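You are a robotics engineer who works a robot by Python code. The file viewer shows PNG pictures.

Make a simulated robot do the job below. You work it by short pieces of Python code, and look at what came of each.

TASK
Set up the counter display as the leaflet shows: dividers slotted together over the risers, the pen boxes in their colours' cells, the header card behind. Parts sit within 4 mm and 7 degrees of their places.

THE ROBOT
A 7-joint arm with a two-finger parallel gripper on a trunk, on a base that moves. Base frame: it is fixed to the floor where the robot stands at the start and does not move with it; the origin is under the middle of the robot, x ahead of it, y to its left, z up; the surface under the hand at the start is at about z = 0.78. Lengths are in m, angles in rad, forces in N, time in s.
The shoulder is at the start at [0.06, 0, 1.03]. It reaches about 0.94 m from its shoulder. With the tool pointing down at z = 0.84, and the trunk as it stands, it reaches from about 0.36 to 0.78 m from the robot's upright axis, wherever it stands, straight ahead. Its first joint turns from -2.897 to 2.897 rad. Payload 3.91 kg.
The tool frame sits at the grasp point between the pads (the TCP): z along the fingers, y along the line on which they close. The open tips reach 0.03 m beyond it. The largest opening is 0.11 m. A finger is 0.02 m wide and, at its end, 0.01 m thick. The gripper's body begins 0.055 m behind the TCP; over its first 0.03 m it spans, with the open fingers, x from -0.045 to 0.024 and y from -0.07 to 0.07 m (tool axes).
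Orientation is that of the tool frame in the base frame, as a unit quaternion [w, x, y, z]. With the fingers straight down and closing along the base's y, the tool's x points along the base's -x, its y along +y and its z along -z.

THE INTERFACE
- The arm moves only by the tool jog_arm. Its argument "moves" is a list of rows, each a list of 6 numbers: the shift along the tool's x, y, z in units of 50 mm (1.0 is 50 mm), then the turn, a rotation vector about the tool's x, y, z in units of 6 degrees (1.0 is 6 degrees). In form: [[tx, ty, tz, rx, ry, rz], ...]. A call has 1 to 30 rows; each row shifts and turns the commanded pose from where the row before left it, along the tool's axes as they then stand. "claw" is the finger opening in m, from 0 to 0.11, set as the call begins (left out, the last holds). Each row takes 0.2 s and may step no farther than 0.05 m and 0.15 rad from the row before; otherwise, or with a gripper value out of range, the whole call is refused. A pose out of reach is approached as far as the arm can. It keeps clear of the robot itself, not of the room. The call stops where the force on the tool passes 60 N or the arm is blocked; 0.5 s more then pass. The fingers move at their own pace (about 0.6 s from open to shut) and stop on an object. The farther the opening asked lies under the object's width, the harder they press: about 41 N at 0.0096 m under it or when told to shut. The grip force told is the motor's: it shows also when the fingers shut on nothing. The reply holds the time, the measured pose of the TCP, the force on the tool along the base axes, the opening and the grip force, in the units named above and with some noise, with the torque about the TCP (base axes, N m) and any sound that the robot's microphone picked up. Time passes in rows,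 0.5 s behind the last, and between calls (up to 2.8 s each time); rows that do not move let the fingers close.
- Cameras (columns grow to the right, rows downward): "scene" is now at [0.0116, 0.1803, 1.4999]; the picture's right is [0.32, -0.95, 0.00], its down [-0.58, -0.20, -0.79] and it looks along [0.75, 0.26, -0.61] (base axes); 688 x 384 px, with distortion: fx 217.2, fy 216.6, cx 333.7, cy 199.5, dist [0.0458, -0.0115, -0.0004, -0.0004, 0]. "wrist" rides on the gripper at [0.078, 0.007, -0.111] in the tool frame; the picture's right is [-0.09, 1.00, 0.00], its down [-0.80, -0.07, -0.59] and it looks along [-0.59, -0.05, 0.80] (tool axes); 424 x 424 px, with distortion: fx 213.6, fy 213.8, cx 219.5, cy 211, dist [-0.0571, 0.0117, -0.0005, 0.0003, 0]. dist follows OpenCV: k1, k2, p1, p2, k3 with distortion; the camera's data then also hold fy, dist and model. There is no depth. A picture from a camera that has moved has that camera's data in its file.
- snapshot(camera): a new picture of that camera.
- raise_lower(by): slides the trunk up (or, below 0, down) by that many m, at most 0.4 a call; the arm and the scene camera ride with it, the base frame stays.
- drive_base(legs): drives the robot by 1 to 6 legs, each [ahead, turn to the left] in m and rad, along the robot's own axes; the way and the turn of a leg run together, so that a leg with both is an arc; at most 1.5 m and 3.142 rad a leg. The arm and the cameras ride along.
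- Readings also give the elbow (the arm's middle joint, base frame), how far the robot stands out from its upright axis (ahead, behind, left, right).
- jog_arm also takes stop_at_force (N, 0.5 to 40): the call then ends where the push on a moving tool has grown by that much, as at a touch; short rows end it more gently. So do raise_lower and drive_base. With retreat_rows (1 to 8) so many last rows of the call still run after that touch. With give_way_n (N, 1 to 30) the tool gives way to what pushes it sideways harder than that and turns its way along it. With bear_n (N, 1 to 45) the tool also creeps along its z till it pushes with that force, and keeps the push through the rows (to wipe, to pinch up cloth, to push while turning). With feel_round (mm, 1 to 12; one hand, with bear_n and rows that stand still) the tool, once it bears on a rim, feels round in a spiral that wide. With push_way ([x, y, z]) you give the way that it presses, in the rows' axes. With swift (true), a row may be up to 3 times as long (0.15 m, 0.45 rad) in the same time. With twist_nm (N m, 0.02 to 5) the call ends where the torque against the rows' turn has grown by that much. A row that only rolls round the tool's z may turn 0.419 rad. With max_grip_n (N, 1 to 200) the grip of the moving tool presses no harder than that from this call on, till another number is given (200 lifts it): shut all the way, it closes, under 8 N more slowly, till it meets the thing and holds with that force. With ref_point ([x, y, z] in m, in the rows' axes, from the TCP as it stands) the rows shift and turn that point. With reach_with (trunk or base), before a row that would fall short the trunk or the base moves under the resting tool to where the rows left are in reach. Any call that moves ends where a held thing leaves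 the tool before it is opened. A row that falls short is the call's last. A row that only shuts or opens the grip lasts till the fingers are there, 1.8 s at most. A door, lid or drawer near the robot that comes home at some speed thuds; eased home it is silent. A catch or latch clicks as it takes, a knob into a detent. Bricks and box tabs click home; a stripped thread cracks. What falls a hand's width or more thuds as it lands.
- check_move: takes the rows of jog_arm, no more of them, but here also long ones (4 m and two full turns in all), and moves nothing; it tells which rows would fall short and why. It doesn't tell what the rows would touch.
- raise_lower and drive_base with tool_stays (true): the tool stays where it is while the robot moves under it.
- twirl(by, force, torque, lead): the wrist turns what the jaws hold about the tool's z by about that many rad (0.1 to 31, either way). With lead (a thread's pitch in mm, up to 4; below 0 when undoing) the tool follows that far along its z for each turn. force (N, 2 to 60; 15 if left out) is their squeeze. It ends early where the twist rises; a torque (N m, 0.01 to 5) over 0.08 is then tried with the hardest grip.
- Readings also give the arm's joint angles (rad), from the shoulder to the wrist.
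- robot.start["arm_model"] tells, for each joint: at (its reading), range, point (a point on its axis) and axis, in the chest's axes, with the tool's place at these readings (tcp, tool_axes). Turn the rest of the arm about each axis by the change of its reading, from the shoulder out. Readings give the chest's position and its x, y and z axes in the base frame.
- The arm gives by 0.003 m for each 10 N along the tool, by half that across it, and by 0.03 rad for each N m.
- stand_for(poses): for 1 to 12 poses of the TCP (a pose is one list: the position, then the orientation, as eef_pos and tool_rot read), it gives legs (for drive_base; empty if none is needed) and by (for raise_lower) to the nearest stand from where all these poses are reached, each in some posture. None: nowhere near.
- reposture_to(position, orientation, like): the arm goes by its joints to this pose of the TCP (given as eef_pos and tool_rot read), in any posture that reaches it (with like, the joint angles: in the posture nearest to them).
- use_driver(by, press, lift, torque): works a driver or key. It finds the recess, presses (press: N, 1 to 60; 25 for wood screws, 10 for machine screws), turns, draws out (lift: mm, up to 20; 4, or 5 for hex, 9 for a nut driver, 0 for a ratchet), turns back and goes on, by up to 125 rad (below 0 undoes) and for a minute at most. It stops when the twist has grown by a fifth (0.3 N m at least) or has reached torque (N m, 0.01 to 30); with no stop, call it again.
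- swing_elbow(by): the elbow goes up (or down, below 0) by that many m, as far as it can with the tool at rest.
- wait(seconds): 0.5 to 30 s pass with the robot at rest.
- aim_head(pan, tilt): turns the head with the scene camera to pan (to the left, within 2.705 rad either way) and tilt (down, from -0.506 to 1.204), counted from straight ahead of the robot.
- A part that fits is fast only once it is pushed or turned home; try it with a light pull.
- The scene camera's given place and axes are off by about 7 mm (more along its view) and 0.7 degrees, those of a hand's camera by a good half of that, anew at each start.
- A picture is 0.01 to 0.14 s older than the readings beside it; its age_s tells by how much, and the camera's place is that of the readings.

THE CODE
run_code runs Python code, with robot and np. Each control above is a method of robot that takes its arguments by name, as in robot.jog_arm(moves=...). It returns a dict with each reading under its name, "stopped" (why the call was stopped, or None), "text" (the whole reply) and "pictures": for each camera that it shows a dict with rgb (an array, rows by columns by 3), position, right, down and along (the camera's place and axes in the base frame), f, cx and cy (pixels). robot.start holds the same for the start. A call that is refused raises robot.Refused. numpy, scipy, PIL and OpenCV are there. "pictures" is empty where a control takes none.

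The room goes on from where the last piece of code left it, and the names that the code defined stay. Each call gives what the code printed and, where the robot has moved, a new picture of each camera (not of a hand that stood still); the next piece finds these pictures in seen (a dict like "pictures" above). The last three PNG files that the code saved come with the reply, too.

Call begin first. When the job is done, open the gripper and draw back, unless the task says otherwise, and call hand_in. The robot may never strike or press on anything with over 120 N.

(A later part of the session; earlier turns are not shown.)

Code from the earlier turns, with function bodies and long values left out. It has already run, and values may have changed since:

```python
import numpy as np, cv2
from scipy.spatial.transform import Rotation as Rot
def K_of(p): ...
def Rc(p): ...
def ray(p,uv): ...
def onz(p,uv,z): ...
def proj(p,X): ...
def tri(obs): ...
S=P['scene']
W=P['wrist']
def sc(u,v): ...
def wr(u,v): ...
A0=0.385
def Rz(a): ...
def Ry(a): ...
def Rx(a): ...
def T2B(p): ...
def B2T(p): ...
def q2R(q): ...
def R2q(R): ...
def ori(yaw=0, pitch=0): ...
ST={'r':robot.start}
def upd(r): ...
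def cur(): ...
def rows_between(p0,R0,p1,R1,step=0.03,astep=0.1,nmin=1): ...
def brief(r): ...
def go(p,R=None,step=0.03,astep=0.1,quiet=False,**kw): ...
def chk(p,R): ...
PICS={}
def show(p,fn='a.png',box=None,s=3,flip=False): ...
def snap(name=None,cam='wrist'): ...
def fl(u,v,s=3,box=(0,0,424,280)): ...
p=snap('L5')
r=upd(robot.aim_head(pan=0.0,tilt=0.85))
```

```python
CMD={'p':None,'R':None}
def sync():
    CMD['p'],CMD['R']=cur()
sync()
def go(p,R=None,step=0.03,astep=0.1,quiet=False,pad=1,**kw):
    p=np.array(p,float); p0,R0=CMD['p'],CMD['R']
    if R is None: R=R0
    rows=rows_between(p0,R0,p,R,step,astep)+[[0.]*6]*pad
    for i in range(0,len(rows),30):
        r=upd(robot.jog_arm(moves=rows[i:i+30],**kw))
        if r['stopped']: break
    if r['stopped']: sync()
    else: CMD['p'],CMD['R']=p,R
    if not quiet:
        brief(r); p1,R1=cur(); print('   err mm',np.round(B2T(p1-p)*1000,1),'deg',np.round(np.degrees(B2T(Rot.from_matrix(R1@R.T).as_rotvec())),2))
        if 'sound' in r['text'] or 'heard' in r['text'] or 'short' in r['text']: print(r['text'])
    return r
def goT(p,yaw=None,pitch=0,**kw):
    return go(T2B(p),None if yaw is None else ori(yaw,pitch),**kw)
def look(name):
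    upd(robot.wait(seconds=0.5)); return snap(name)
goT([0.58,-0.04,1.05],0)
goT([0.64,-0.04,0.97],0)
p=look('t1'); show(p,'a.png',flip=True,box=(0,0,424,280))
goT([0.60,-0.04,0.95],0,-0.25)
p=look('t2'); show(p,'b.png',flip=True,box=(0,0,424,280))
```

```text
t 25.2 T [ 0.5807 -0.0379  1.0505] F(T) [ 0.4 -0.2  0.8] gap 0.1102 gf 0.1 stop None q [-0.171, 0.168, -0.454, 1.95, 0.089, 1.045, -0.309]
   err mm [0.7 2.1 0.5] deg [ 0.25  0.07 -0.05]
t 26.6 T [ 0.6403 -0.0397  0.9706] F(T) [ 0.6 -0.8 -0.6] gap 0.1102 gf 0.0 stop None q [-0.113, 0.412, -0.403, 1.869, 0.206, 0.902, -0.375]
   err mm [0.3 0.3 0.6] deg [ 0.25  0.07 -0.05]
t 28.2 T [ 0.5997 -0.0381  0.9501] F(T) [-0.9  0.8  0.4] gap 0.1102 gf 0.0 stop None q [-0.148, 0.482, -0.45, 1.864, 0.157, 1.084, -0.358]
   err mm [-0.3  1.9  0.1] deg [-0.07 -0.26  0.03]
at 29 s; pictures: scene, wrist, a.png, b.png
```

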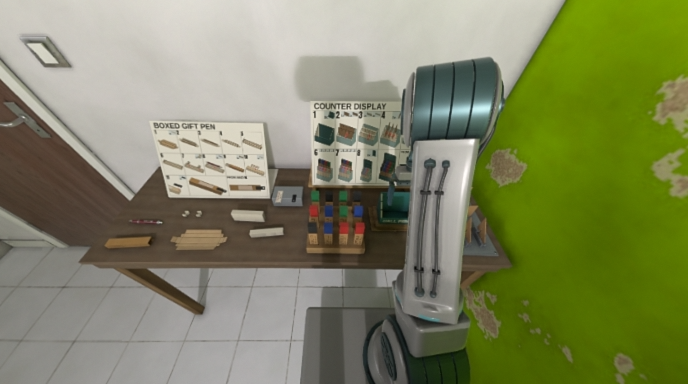

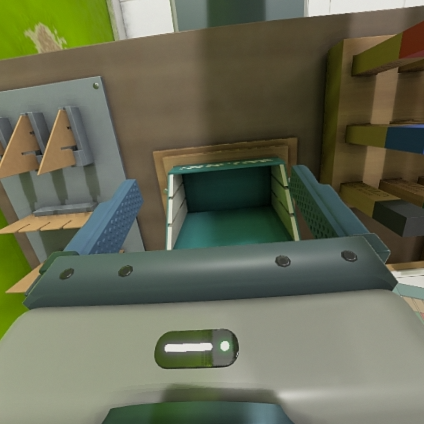

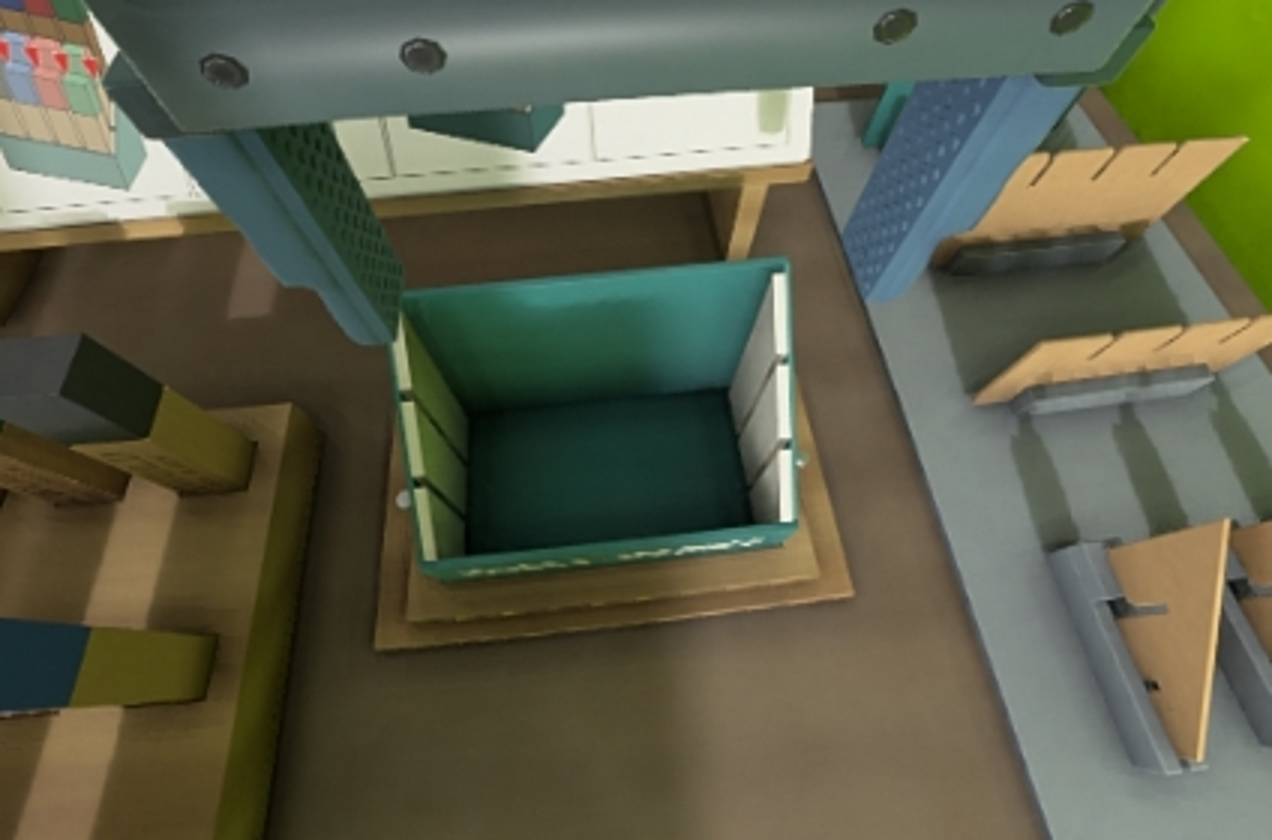

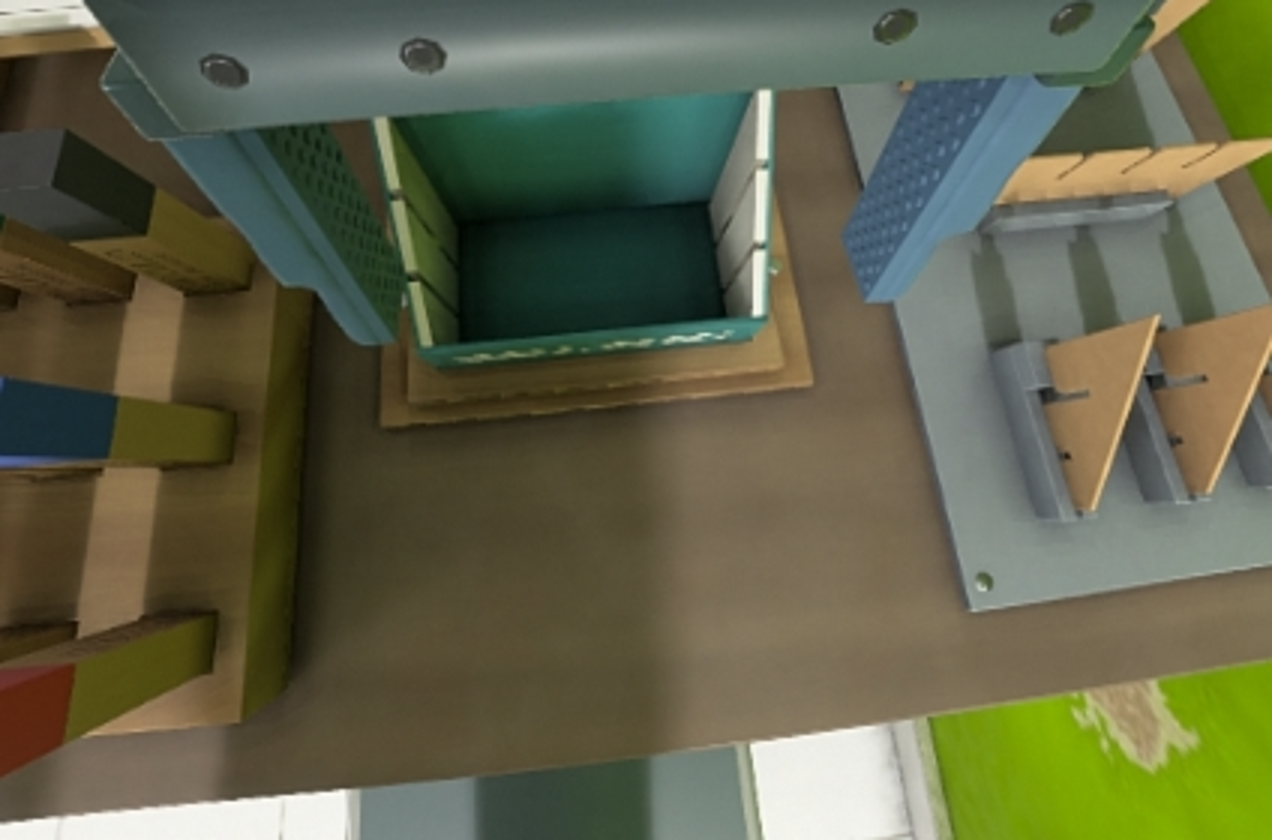

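```python
goT([0.68,-0.04,0.95],0,0.0)
p=look('t3'); show(p,'a.png',flip=True,box=(0,0,424,280))
goT([0.63,-0.04,0.99],0,0.0,quiet=True)
goT([0.62,0.0,0.98],np.pi/2,0.0)
p=look('t4'); show(p,'b.png',flip=True,box=(0,0,424,280))
print(ST['r']['text'])
goT([0.62,-0.08,0.98],-np.pi/2+0.01,0.0)
p=look('t5'); show(p,'c.png',flip=True,box=(0,0,424,280))
print(ST['r']['text'])
```

```text
t 30.0 T [ 0.6782 -0.0384  0.9513] F(T) [ 0.5  0.5 -0.6] gap 0.1102 gf 0.0 stop None q [-0.103, 0.525, -0.4, 1.752, 0.253, 0.913, -0.389]
   err mm [-1.8  1.6  1.3] deg [ 0.18 -0.27 -0.02]
t 35.1 T [0.6213 0.0006 0.9804] F(T) [-0.3 -0.3  0.3] gap 0.1102 gf 0.2 stop None q [0.056, 0.314, -0.091, 1.948, 0.038, 0.876, -1.721]
   err mm [1.3 0.6 0.4] deg [ 0.1  -0.35 -0.2 ]
t: 35.6
eef_pos: [0.5758, 0.2344, 0.9801]
tool_rot: [-0.003, 0.828, -0.56, 0.001]
ft_force: [0.9, 0.6, 0.6]
mean force: [-0.06, -0.19, -0.33]
ft_torque: [-0.01, -0.03, -0.07]
finger_gap: 0.1102
gripper_force: 0.0
joint angles: [0.056, 0.314, -0.091, 1.948, 0.04, 0.876, -1.719]
elbow: [0.2894, 0.1635, 1.3796]
trunk travel left (down, up): [-0.475, 0.135]
robot x, y, heading: [0.0857, 0.0932, 0.399]
stands out: [0.575, 0.255, 0.258, 0.258]
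chest position: [0.0879, 0.0918, 1.0296]
chest axes: [[0.9214, 0.3887, -0.0001], [-0.3887, 0.9214, -0.0001], [0.0, 0.0001, 1.0]]
head pan, tilt: [-0.002, 0.85]
t 42.8 T [ 0.6213 -0.0787  0.9807] F(T) [ 0.3 -0.2 -0.6] gap 0.1102 gf 0.1 stop None q [-0.312, 0.454, -0.78, 1.888, 0.389, 0.958, 0.937]
   err mm [1.3 1.3 0.7] deg [ 0.16 -0.03 -0.62]
t: 43.3
eef_pos: [0.6052, 0.1604, 0.9807]
tool_rot: [-0.001, 0.558, 0.83, 0.001]
ft_force: [0.0, -0.4, -0.6]
mean force: [-0.41, -0.11, -0.26]
ft_torque: [-0.01, 0.01, 0.03]
finger_gap: 0.1102
gripper_force: 0.2
joint angles: [-0.314, 0.454, -0.78, 1.888, 0.389, 0.958, 0.935]
elbow: [0.3031, 0.22, 1.3582]
trunk travel left (down, up): [-0.475, 0.135]
robot x, y, heading: [0.0857, 0.0932, 0.399]
stands out: [0.573, 0.255, 0.258, 0.258]
chest position: [0.0872, 0.0917, 1.029]
chest axes: [[0.9214, 0.3887, 0.0], [-0.3887, 0.9214, -0.0001], [0.0, 0.0001, 1.0]]
head pan, tilt: [-0.002, 0.85]
at 43 s; pictures: scene, wrist, a.png, b.png, c.png
```

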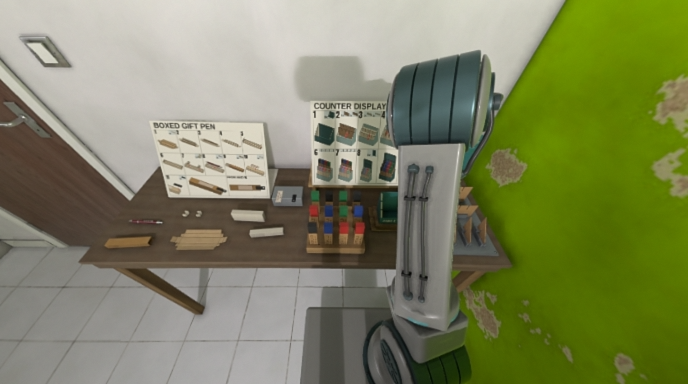

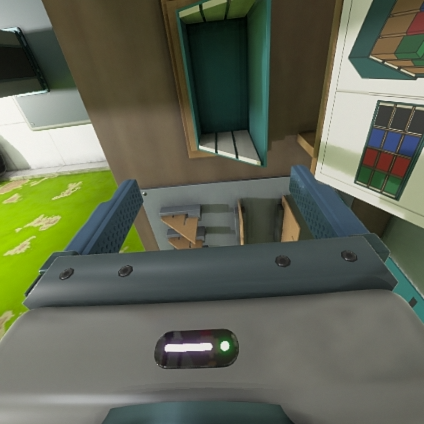

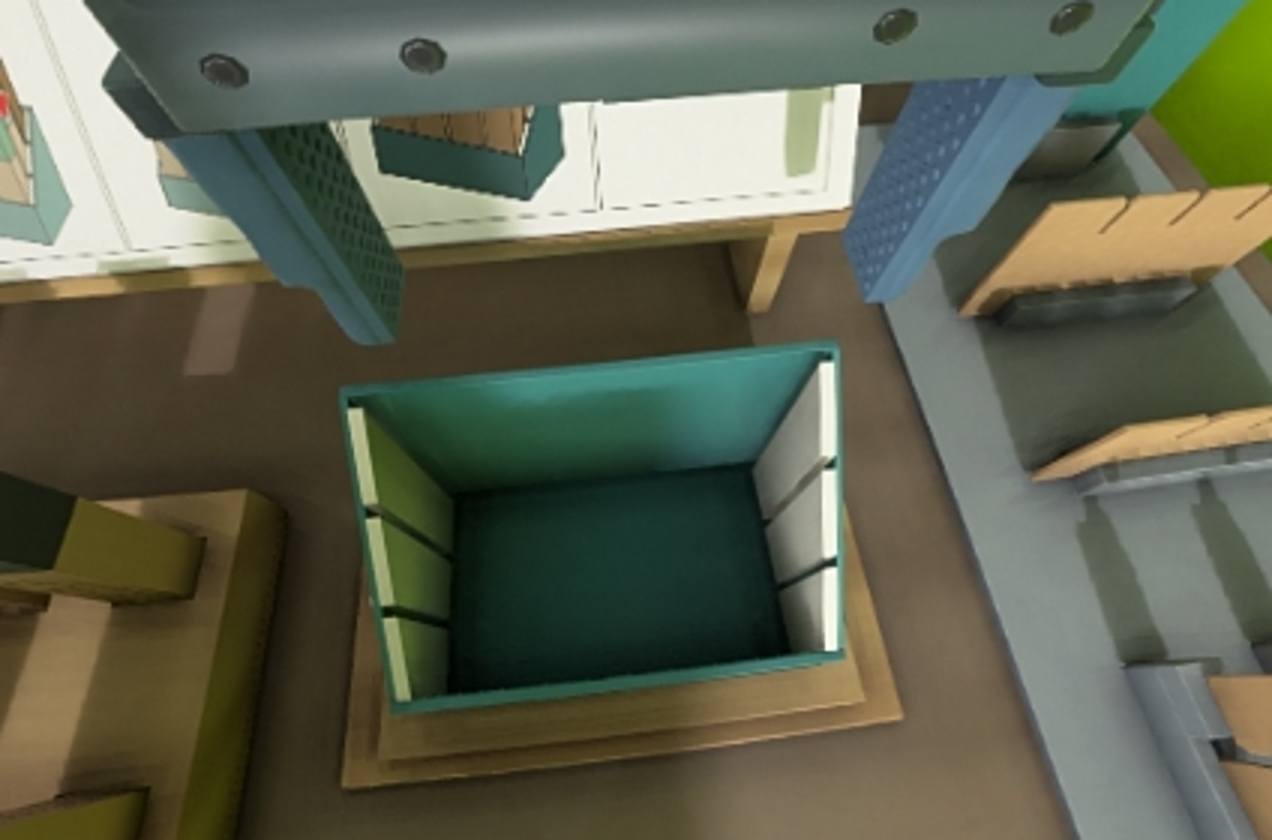

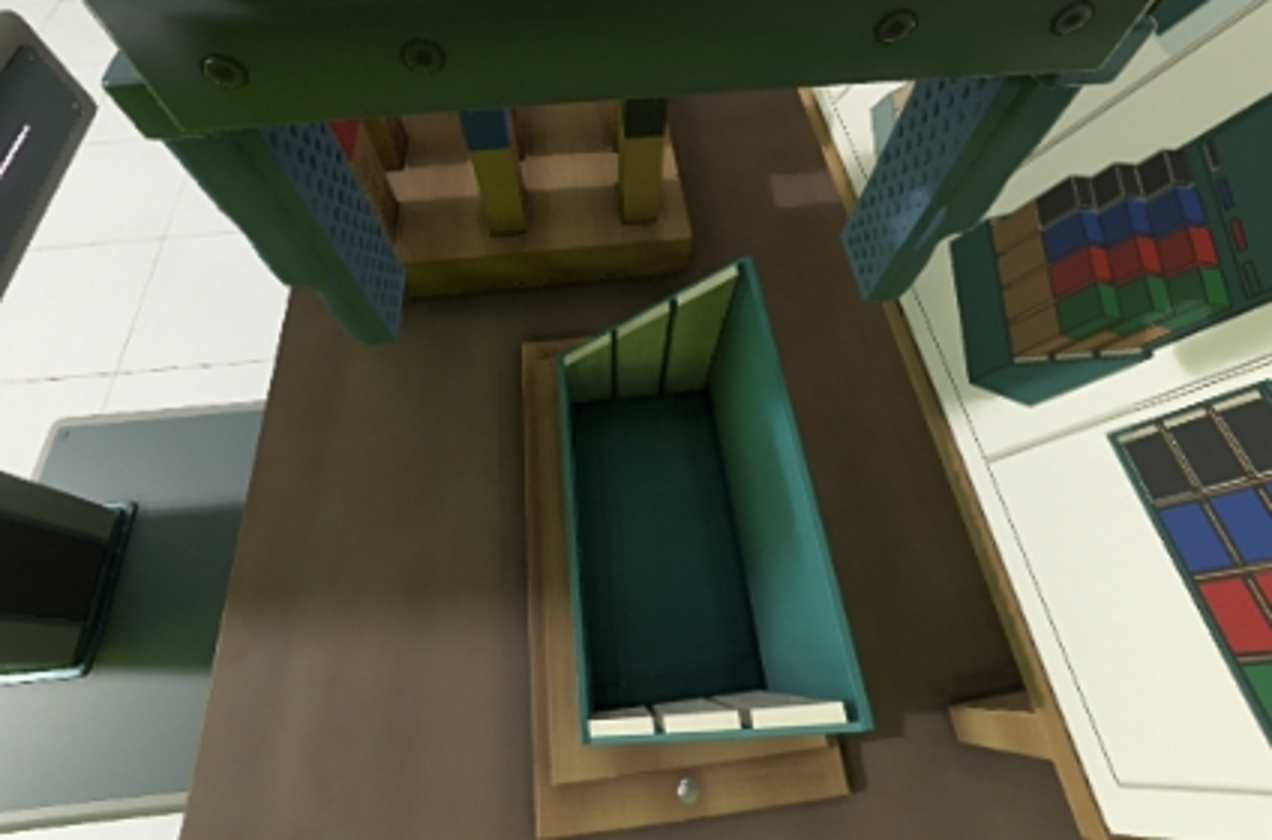

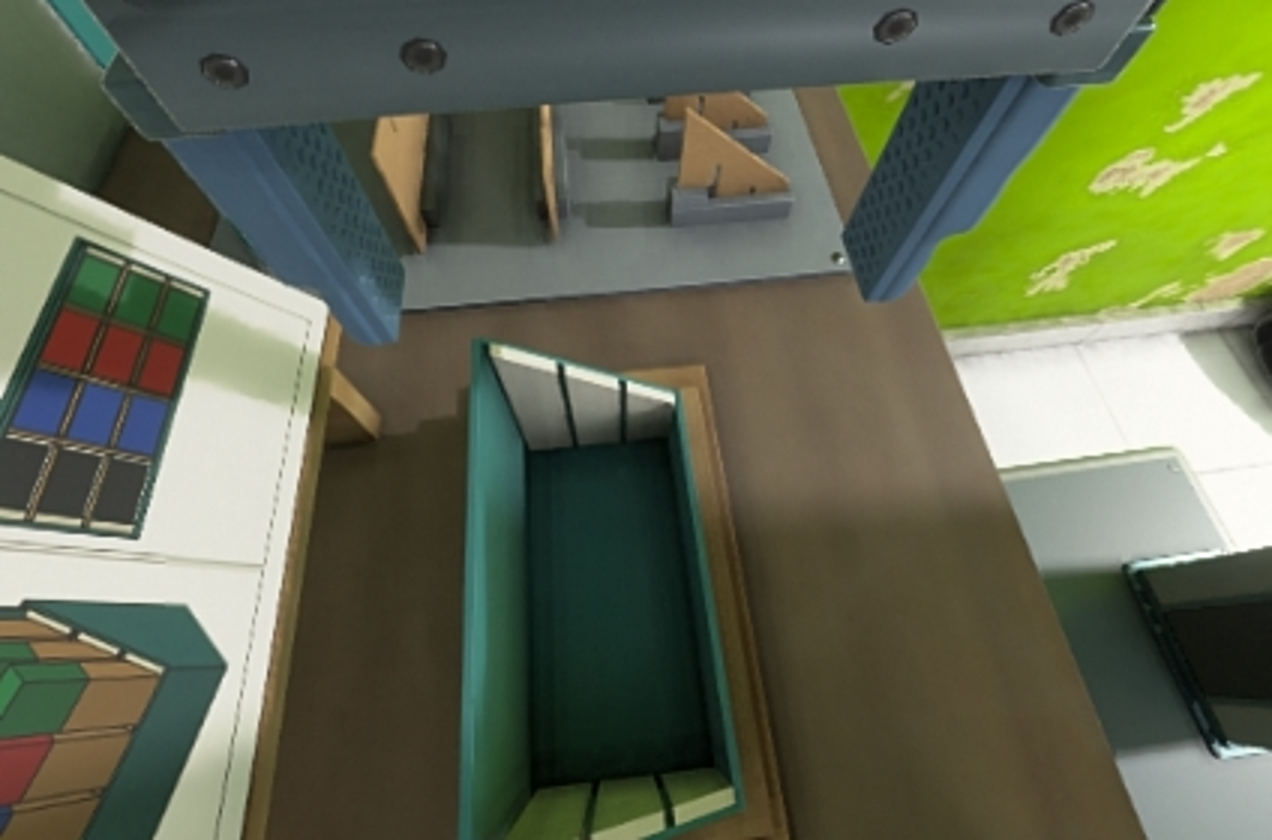

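```python
goT([0.59,-0.06,0.96],-2.7,0.0)
p=look('t6'); show(p,'a.png',flip=True,box=(0,0,424,280))
goT([0.60,-0.08,0.95],-1.57,0.0)
p=look('t7')
goT([0.63,-0.05,0.95],-0.7,0.25)
p=look('t8'); show(p,'b.png',flip=True,box=(0,0,424,280))
goT([0.62,-0.04,0.94],0,0.45)
p=look('t9'); show(p,'c.png',flip=True,box=(0,0,424,280))
goT([0.64,-0.02,0.96],0.7,-0.15)
p=look('t10')
goT([0.64,-0.04,1.05],0,0.0)
p=look('t11')
```

```text
t 46.1 T [ 0.5915 -0.0583  0.9605] F(T) [-0.1  0.7 -0.5] gap 0.1102 gf 0.1 stop None q [-0.572, 0.52, -1.066, 2.032, 0.579, 0.925, 1.918]
   err mm [1.5 1.7 0.5] deg [ 0.12 -0.23 -0.59]
t 49.4 T [ 0.6002 -0.0786  0.9519] F(T) [-0.8 -0.  -0.1] gap 0.1102 gf 0.1 stop None q [-0.295, 0.45, -0.75, 1.99, 0.405, 0.853, 0.909]
   err mm [0.2 1.4 1.9] deg [ 0.03  0.16 -0.34]
t 52.6 T [ 0.631  -0.0507  0.9505] F(T) [ 0.7  0.3 -0.1] gap 0.1102 gf 0.2 stop None q [-0.318, 0.368, -0.588, 2.073, 0.164, 0.538, 0.367]
   err mm [ 1.  -0.7  0.5] deg [-0.05 -0.22 -0.03]
t 55.3 T [ 0.6206 -0.0387  0.9406] F(T) [-0.2  0.3  0. ] gap 0.1102 gf 0.0 stop None q [0.326, 0.257, 0.063, 2.265, 0.473, 0.202, -0.696]
   err mm [0.6 1.3 0.6] deg [-0.08 -0.21 -0.19]
t 58.3 T [ 0.6398 -0.0198  0.9625] F(T) [-0.7 -0.4 -0.2] gap 0.1102 gf 0.0 stop None q [0.03, 0.442, -0.119, 1.819, -0.065, 0.983, -0.785]
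   err mm [-0.2  0.2  2.5] deg [ 0.23 -0.34 -0.24]
t 60.8 T [ 0.6398 -0.0394  1.0497] F(T) [-0.3 -0.3  0.1] gap 0.1102 gf 0.1 stop None q [0.019, 0.295, -0.237, 1.759, 0.077, 1.091, -0.262]
   err mm [-0.2  0.6 -0.3] deg [-0.07 -0.34 -0.38]
at 61 s; pictures: scene, wrist, a.png, b.png, c.png
```

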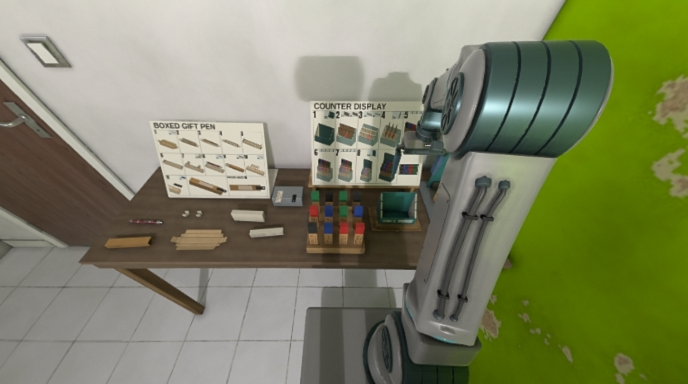

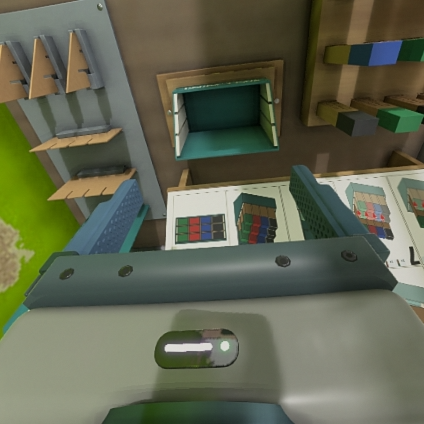

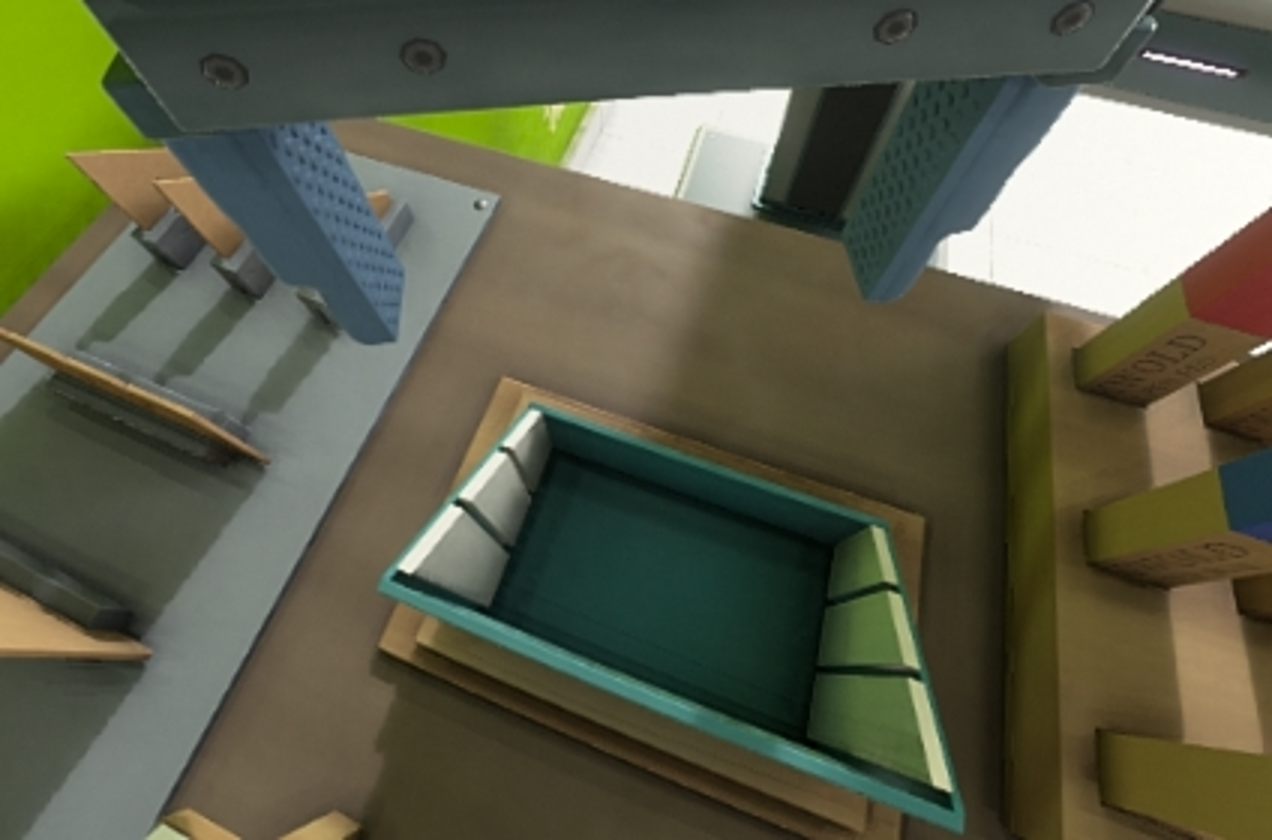

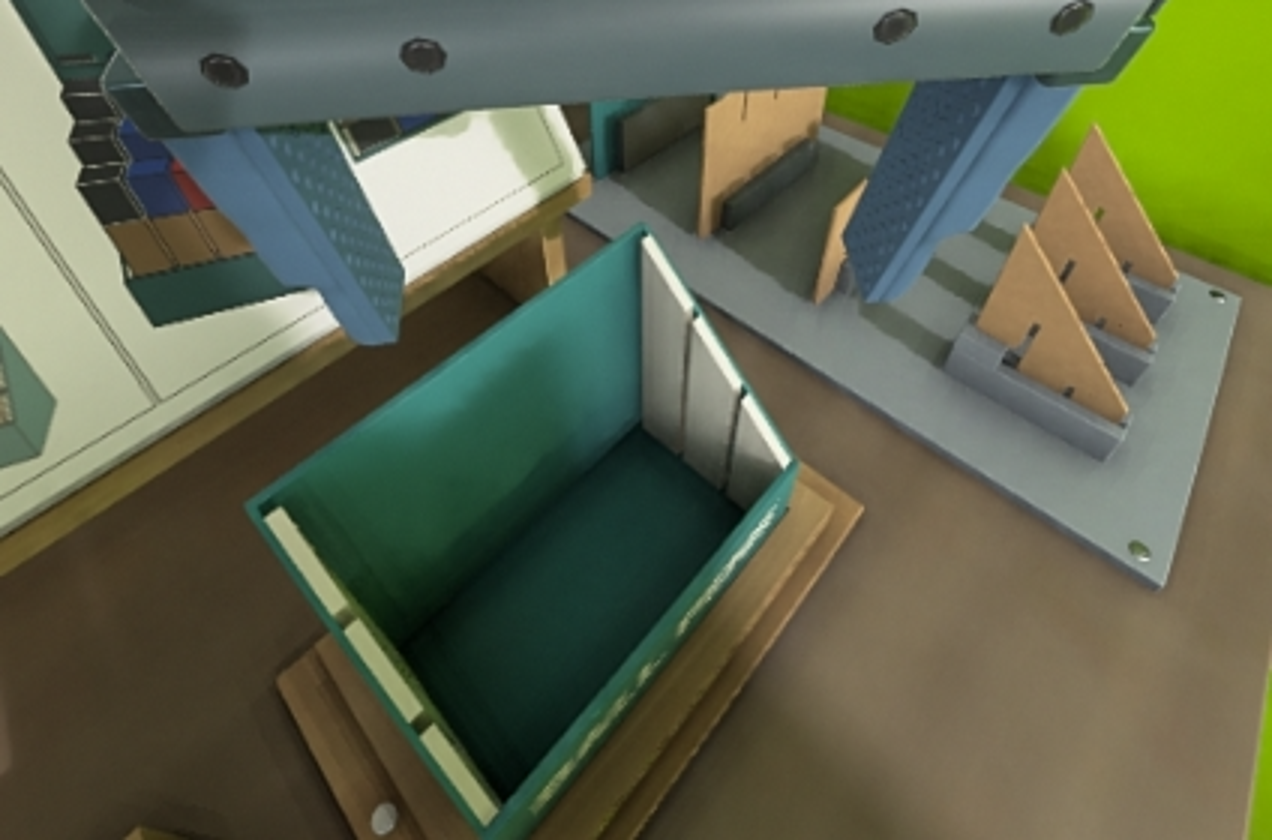

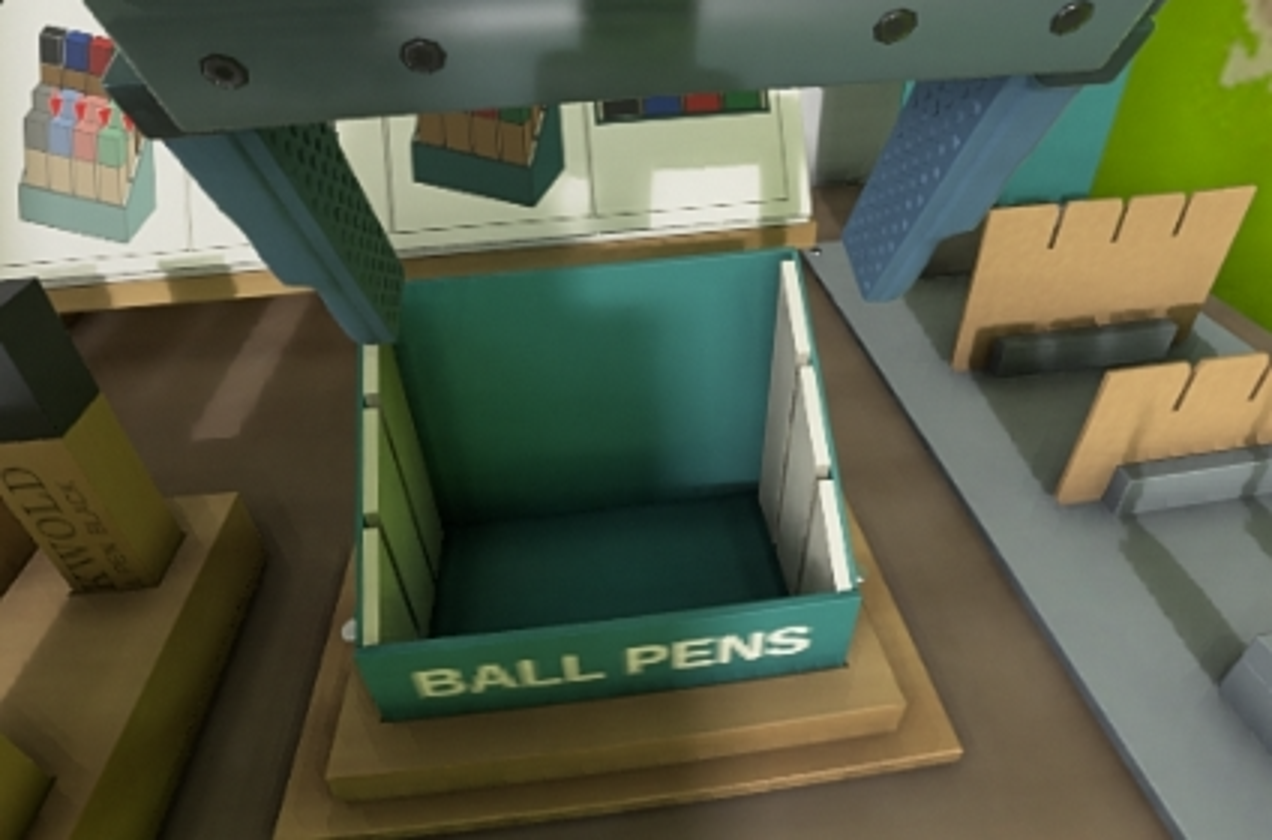

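```python
from scipy.optimize import least_squares
obs={
't1':dict(BR=(788,258),FL=(420,574),FR=(798,530),nFL=(375,651),nFR=(855,595),pL=(403,498)),
't2':dict(nFL=(381,428),nFR=(813,384),sc=(984,581)),
't3':dict(BL=(341,389),BR=(838,343),FL=(393,713),FR=(845,659),nFL=(342,788),nFR=(902,717)),
't4':dict(BL=(750,258),BR=(872,729),FL=(558,357),FR=(585,744),nFL=(523,343)),
't5':dict(BR=(474,339),FR=(679,390),FL=(744,811),nFR=(704,365),sc=(838,259)),
't6':dict(BR=(380,588),FR=(531,402),FL=(887,524),BL=(963,830),nFR=(503,377),nFL=(924,516),sc=(481,205)),
't8':dict(BL=(247,504),BR=(643,223),FR=(799,463),nFR=(864,508),sc=(1139,549),pL=(384,819)),
't9':dict(BR=(797,249),FL=(357,656),FR=(861,596),nFR=(962,751),pL=(349,630))}
def corr(p,h):
    q=dict(p); R=Rc(p); q['position']=p['position']+R@h[:3]; R2=R@Rot.from_rotvec(h[3:6]).as_matrix()
    q['right'],q['down'],q['along']=R2.T; return q
names=sorted({k for o in obs.values() for k in o})
X0=np.array([tri([(PICS[n],fl(*o[k])) for n,o in obs.items() if k in o])[0] for k in names])
def res(x):
    out=[]
    for n,o in obs.items():
        q=corr(PICS[n],x[:6])
        for k,uv in o.items():
            i=names.index(k); out+=list(proj(q,x[6+3*i:9+3*i])[0]-fl(*uv))
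    return np.array(out)
x0=np.r_[np.zeros(6),X0.ravel()]
print('rms0',res(x0).std())
s=least_squares(res,x0,x_scale=0.001,loss='soft_l1',f_scale=0.5)
print('rms',res(s.x).std(),s.x[:3]*1000,np.degrees(s.x[3:6]))
for i,k in enumerate(names): print(k,B2T(s.x[6+3*i:9+3*i]))
i=0;rr=res(s.x)
for n,o in obs.items():
    print(n,np.round(rr[i:i+2*len(o)],1)); i+=2*len(o)
HE=s.x[:6].copy()
for n in ['t1','t4','t5','t6','t9']:
    p=PICS[n]; print(n,p['R'].T@(p['position']-p['eef']), Rot.from_matrix(p['R'].T@Rc(p)).as_rotvec())
```

```text
rms0 2.7889360782295074
rms 0.5611485423284222 [ 3.5101 -0.4854  1.2062] [-0.1412  0.2735  0.6594]
BL [0.6673 0.0395 0.8984]
BR [ 0.6677 -0.0937  0.8984]
FL [0.5952 0.0393 0.8332]
FR [ 0.5958 -0.0934  0.8334]
nFL [0.5749 0.0671 0.7871]
nFR [ 0.5756 -0.1219  0.7855]
pL [0.6296 0.0614 0.7867]
sc [ 0.4915 -0.1741  0.7896]
t1 [ 0.3  0.1 -0.3  1.9  0.1  1.2 -0.4  1.   0.8  0.5  0.1 -0.2]
t2 [-0.1 -0.1 -0.2 -0.5  0.1 -0.7]
t3 [-0.6 -0.5  0.9  0.   0.8 -0.2  0.4 -0.1  0.1 -0.5  0.1 -0.8]
t4 [ 0.8  0.4  0.4 -0.   0.4  1.2  1.3  0.3  0.6 -0.1]
t5 [ 0.1  0.8  0.5  0.2  0.2  1.   0.7 -0.1  0.6  0.2]
t6 [ 0.3  0.1 -0.2 -0.3 -1.1 -0.2 -0.5 -0.7 -0.5 -0.3 -0.4 -0.6 -0.4 -0.2]
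t8 [-1.1  0.1 -0.1  0.1 -0.2  0.6  0.1  0.5 -0.   0.3  0.2 -0.3]
t9 [-0.  -0.2 -0.5 -0.4 -0.6 -0.3 -0.8  0.  -1.1  0.3]
t1 [ 0.0803  0.0095 -0.1118] [-0.4806 -0.5264  1.5953]
t4 [ 0.0768  0.0085 -0.1116] [-0.4821 -0.5257  1.5995]
t5 [ 0.0795  0.0046 -0.1113] [-0.4832 -0.5274  1.5951]
t6 [ 0.0759  0.0049 -0.1113] [-0.4846 -0.526   1.5973]
t9 [ 0.0791  0.0079 -0.112 ] [-0.4816 -0.5282  1.5953]
at 61 s; pictures: none, as the robot has not moved
```

```python
keys=[k for k in PICS if 'eef' in PICS[k]]
Rs=Rot.from_matrix([PICS[k]['R'].T@Rc(PICS[k]) for k in keys]); RTC=Rs.mean().as_matrix()
A=[];b=[]
for k in keys:
    p=PICS[k]
    if k.startswith('t'):
        A.append(np.c_[Rc(p)@RTC.T,np.eye(3)]); b.append(p['position']-p['eef'])
x=np.linalg.lstsq(np.vstack(A),np.concatenate(b),rcond=None)[0]; print(x)
for k in keys:
    p=PICS[k]; Rt=Rc(p)@RTC.T
    print(k,np.round(1000*B2T(p['position']-Rt@x[:3]-p['eef']),1),np.round(np.degrees(B2T(Rot.from_matrix(Rt@p['R'].T).as_rotvec())),2))
r=robot.snapshot(camera='wrist'); print(r['text'], r.keys())
for i in range(4):
    r=robot.wait(seconds=1); p=robot.snapshot(camera='wrist')['pictures']['wrist']; print(r['eef_pos'],r['tool_rot'],r['chest position'],r['joint angles'],p['position'],p['along'])
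```

```text
[ 0.0779  0.0068 -0.1121 -0.0021  0.0006 -0.0008]
L1 [ 0.6  1.2 -1.8] [-0.05  0.09 -0.15]
L2 [1.8 2.5 0.1] [-0.05  0.   -0.21]
L3 [ 0.4  1.7 -1.2] [-0.07  0.1  -0.1 ]
L4 [-0.6  2.1  1.1] [ 0.03  0.04 -0.12]
L5 [-0.4  1.5 -0.4] [-0.07  0.1   0.1 ]
w1 [-1.2  1.2 -0.3] [-0.03 -0.04  0.17]
t1 [-2.5  2.6 -0.3] [-0.07  0.04  0.04]
t2 [-1.9  1.8 -1.4] [ 0.05  0.07 -0.02]
t3 [-0.9  0.4 -0.7] [-0.03  0.05  0.03]
t4 [-1.7  1.  -0.5] [-0.02  0.08 -0.17]
t5 [-2.2  1.4 -0.7] [-0.09  0.02  0.05]
t6 [-2.6  0.7 -0.7] [-0.14  0.03 -0.04]
t7 [-0.5  2.1 -1.4] [ 0.01 -0.2   0.05]
t8 [-2.4  2.5 -0.3] [-0.   -0.2   0.09]
t9 [-1.   0.9 -0.5] [-0.1  -0.06 -0.03]
t10 [-1.1  1.4 -1. ] [ 0.09  0.02 -0.04]
t11 [-1.6 -0.  -1.7] [ 0.08 -0.07 -0.06]
taken dict_keys(['stopped', 'text', 'taken', 'pictures'])
[0.6086, 0.2046, 1.0516] [0.001, -0.19, 0.982, -0.001] [0.088, 0.0911, 1.0297] [0.019, 0.297, -0.236, 1.759, 0.077, 1.091, -0.262] [0.532  0.1813 1.1618] [ 0.5714  0.1725 -0.8023]
[0.6086, 0.2046, 1.0516] [0.001, -0.19, 0.982, -0.001] [0.088, 0.0911, 1.0297] [0.019, 0.297, -0.236, 1.759, 0.077, 1.091, -0.262] [0.532  0.1813 1.1619] [ 0.5714  0.1725 -0.8023]
[0.6086, 0.2046, 1.0516] [0.001, -0.19, 0.982, -0.001] [0.088, 0.0911, 1.0297] [0.019, 0.297, -0.236, 1.759, 0.077, 1.091, -0.262] [0.532  0.1813 1.1618] [ 0.5714  0.1724 -0.8023]
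[0.6086, 0.2046, 1.0516] [0.001, -0.19, 0.982, -0.001] [0.088, 0.0911, 1.0297] [0.019, 0.297, -0.236, 1.759, 0.077, 1.091, -0.262] [0.532  0.1813 1.1619] [ 0.5714  0.1724 -0.8023]
at 65 s; pictures: scene, wrist
```

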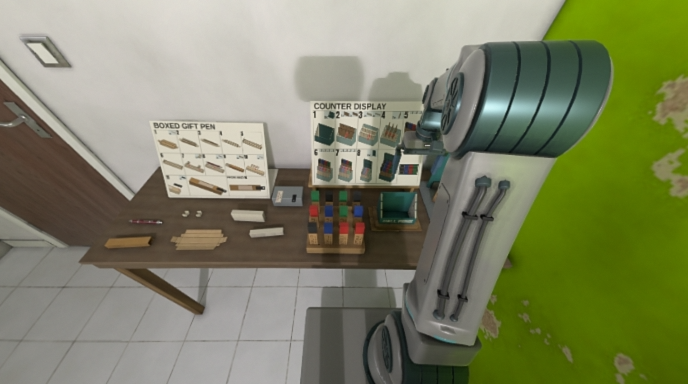

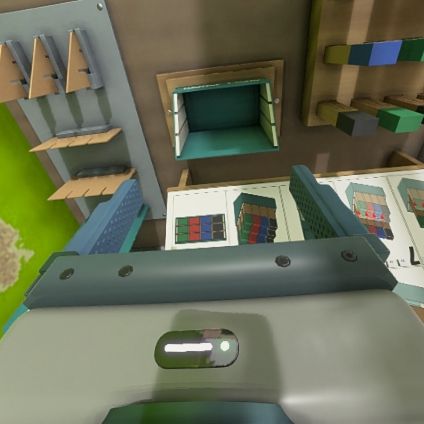

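```python
def snap(name=None,cam='wrist'):
    r=robot.snapshot(camera=cam); p=r['pictures'][cam]
    p['eef'],p['R']=cur(); p['cp'],p['cR']=CMD['p'].copy(),CMD['R'].copy(); p['q']=ST['r']['joint angles']; p['chest']=ST['r']['chest position']; p['gap']=ST['r']['finger_gap']
    if name: PICS[name]=p
    return p
for n,(pp,y,pt) in dict(t1=([0.64,-0.04,0.97],0,0),t2=([0.60,-0.04,0.95],0,-0.25),t3=([0.68,-0.04,0.95],0,0),t4=([0.62,0,0.98],np.pi/2,0),t5=([0.62,-0.08,0.98],-np.pi/2+0.01,0),t6=([0.59,-0.06,0.96],-2.7,0),t7=([0.60,-0.08,0.95],-1.57,0),t8=([0.63,-0.05,0.95],-0.7,0.25),t9=([0.62,-0.04,0.94],0,0.45),t10=([0.64,-0.02,0.96],0.7,-0.15),t11=([0.64,-0.04,1.05],0,0)).items():
    PICS[n]['cp']=T2B(pp); PICS[n]['cR']=ori(y,pt)
goT([0.62,0.18,1.05],0); p=look('b1'); show(p,'a.png',flip=True,box=(0,0,424,280))
goT([0.60,0.46,1.03],0)
goT([0.60,0.48,0.90],0); p=look('r1'); show(p,'b.png',flip=True,box=(0,0,424,280))
goT([0.60,0.50,0.90],0.9); p=look('r2'); show(p,'c.png',flip=True,box=(0,0,424,280))
```

```text
t 67.5 T [0.6227 0.1815 1.051 ] F(T) [ 0.4 -0.4  0.1] gap 0.1102 gf 0.0 stop None q [-0.333, 0.269, -0.08, 1.789, 0.021, 1.082, 0.265]
   err mm [2.7 1.5 1. ] deg [-0.13 -0.09 -0.16]
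t 70.8 T [0.6008 0.461  1.0317] F(T) [ 0.4 -0.6 -0.3] gap 0.1102 gf 0.0 stop None q [-0.728, 0.604, 0.038, 1.316, -0.028, 1.22, 0.787]
   err mm [0.8 1.  1.7] deg [-0.13 -0.09 -0.16]
t 72.3 T [0.6018 0.4824 0.9029] F(T) [ 0.3 -0.7  0.8] gap 0.1102 gf 0.0 stop None q [-0.754, 0.78, 0.037, 1.388, -0.035, 0.972, 0.819]
   err mm [1.8 2.4 2.9] deg [-0.13 -0.09 -0.16]
t 74.9 T [0.6032 0.5016 0.9017] F(T) [ 0.4 -0.5 -0.3] gap 0.1102 gf 0.1 stop None q [-0.653, 0.829, 0.243, 1.321, -0.215, 1.016, 0.049]
   err mm [3.2 1.6 1.7] deg [ 0.09 -0.33 -0.14]
at 75 s; pictures: scene, wrist, a.png, b.png, c.png
```

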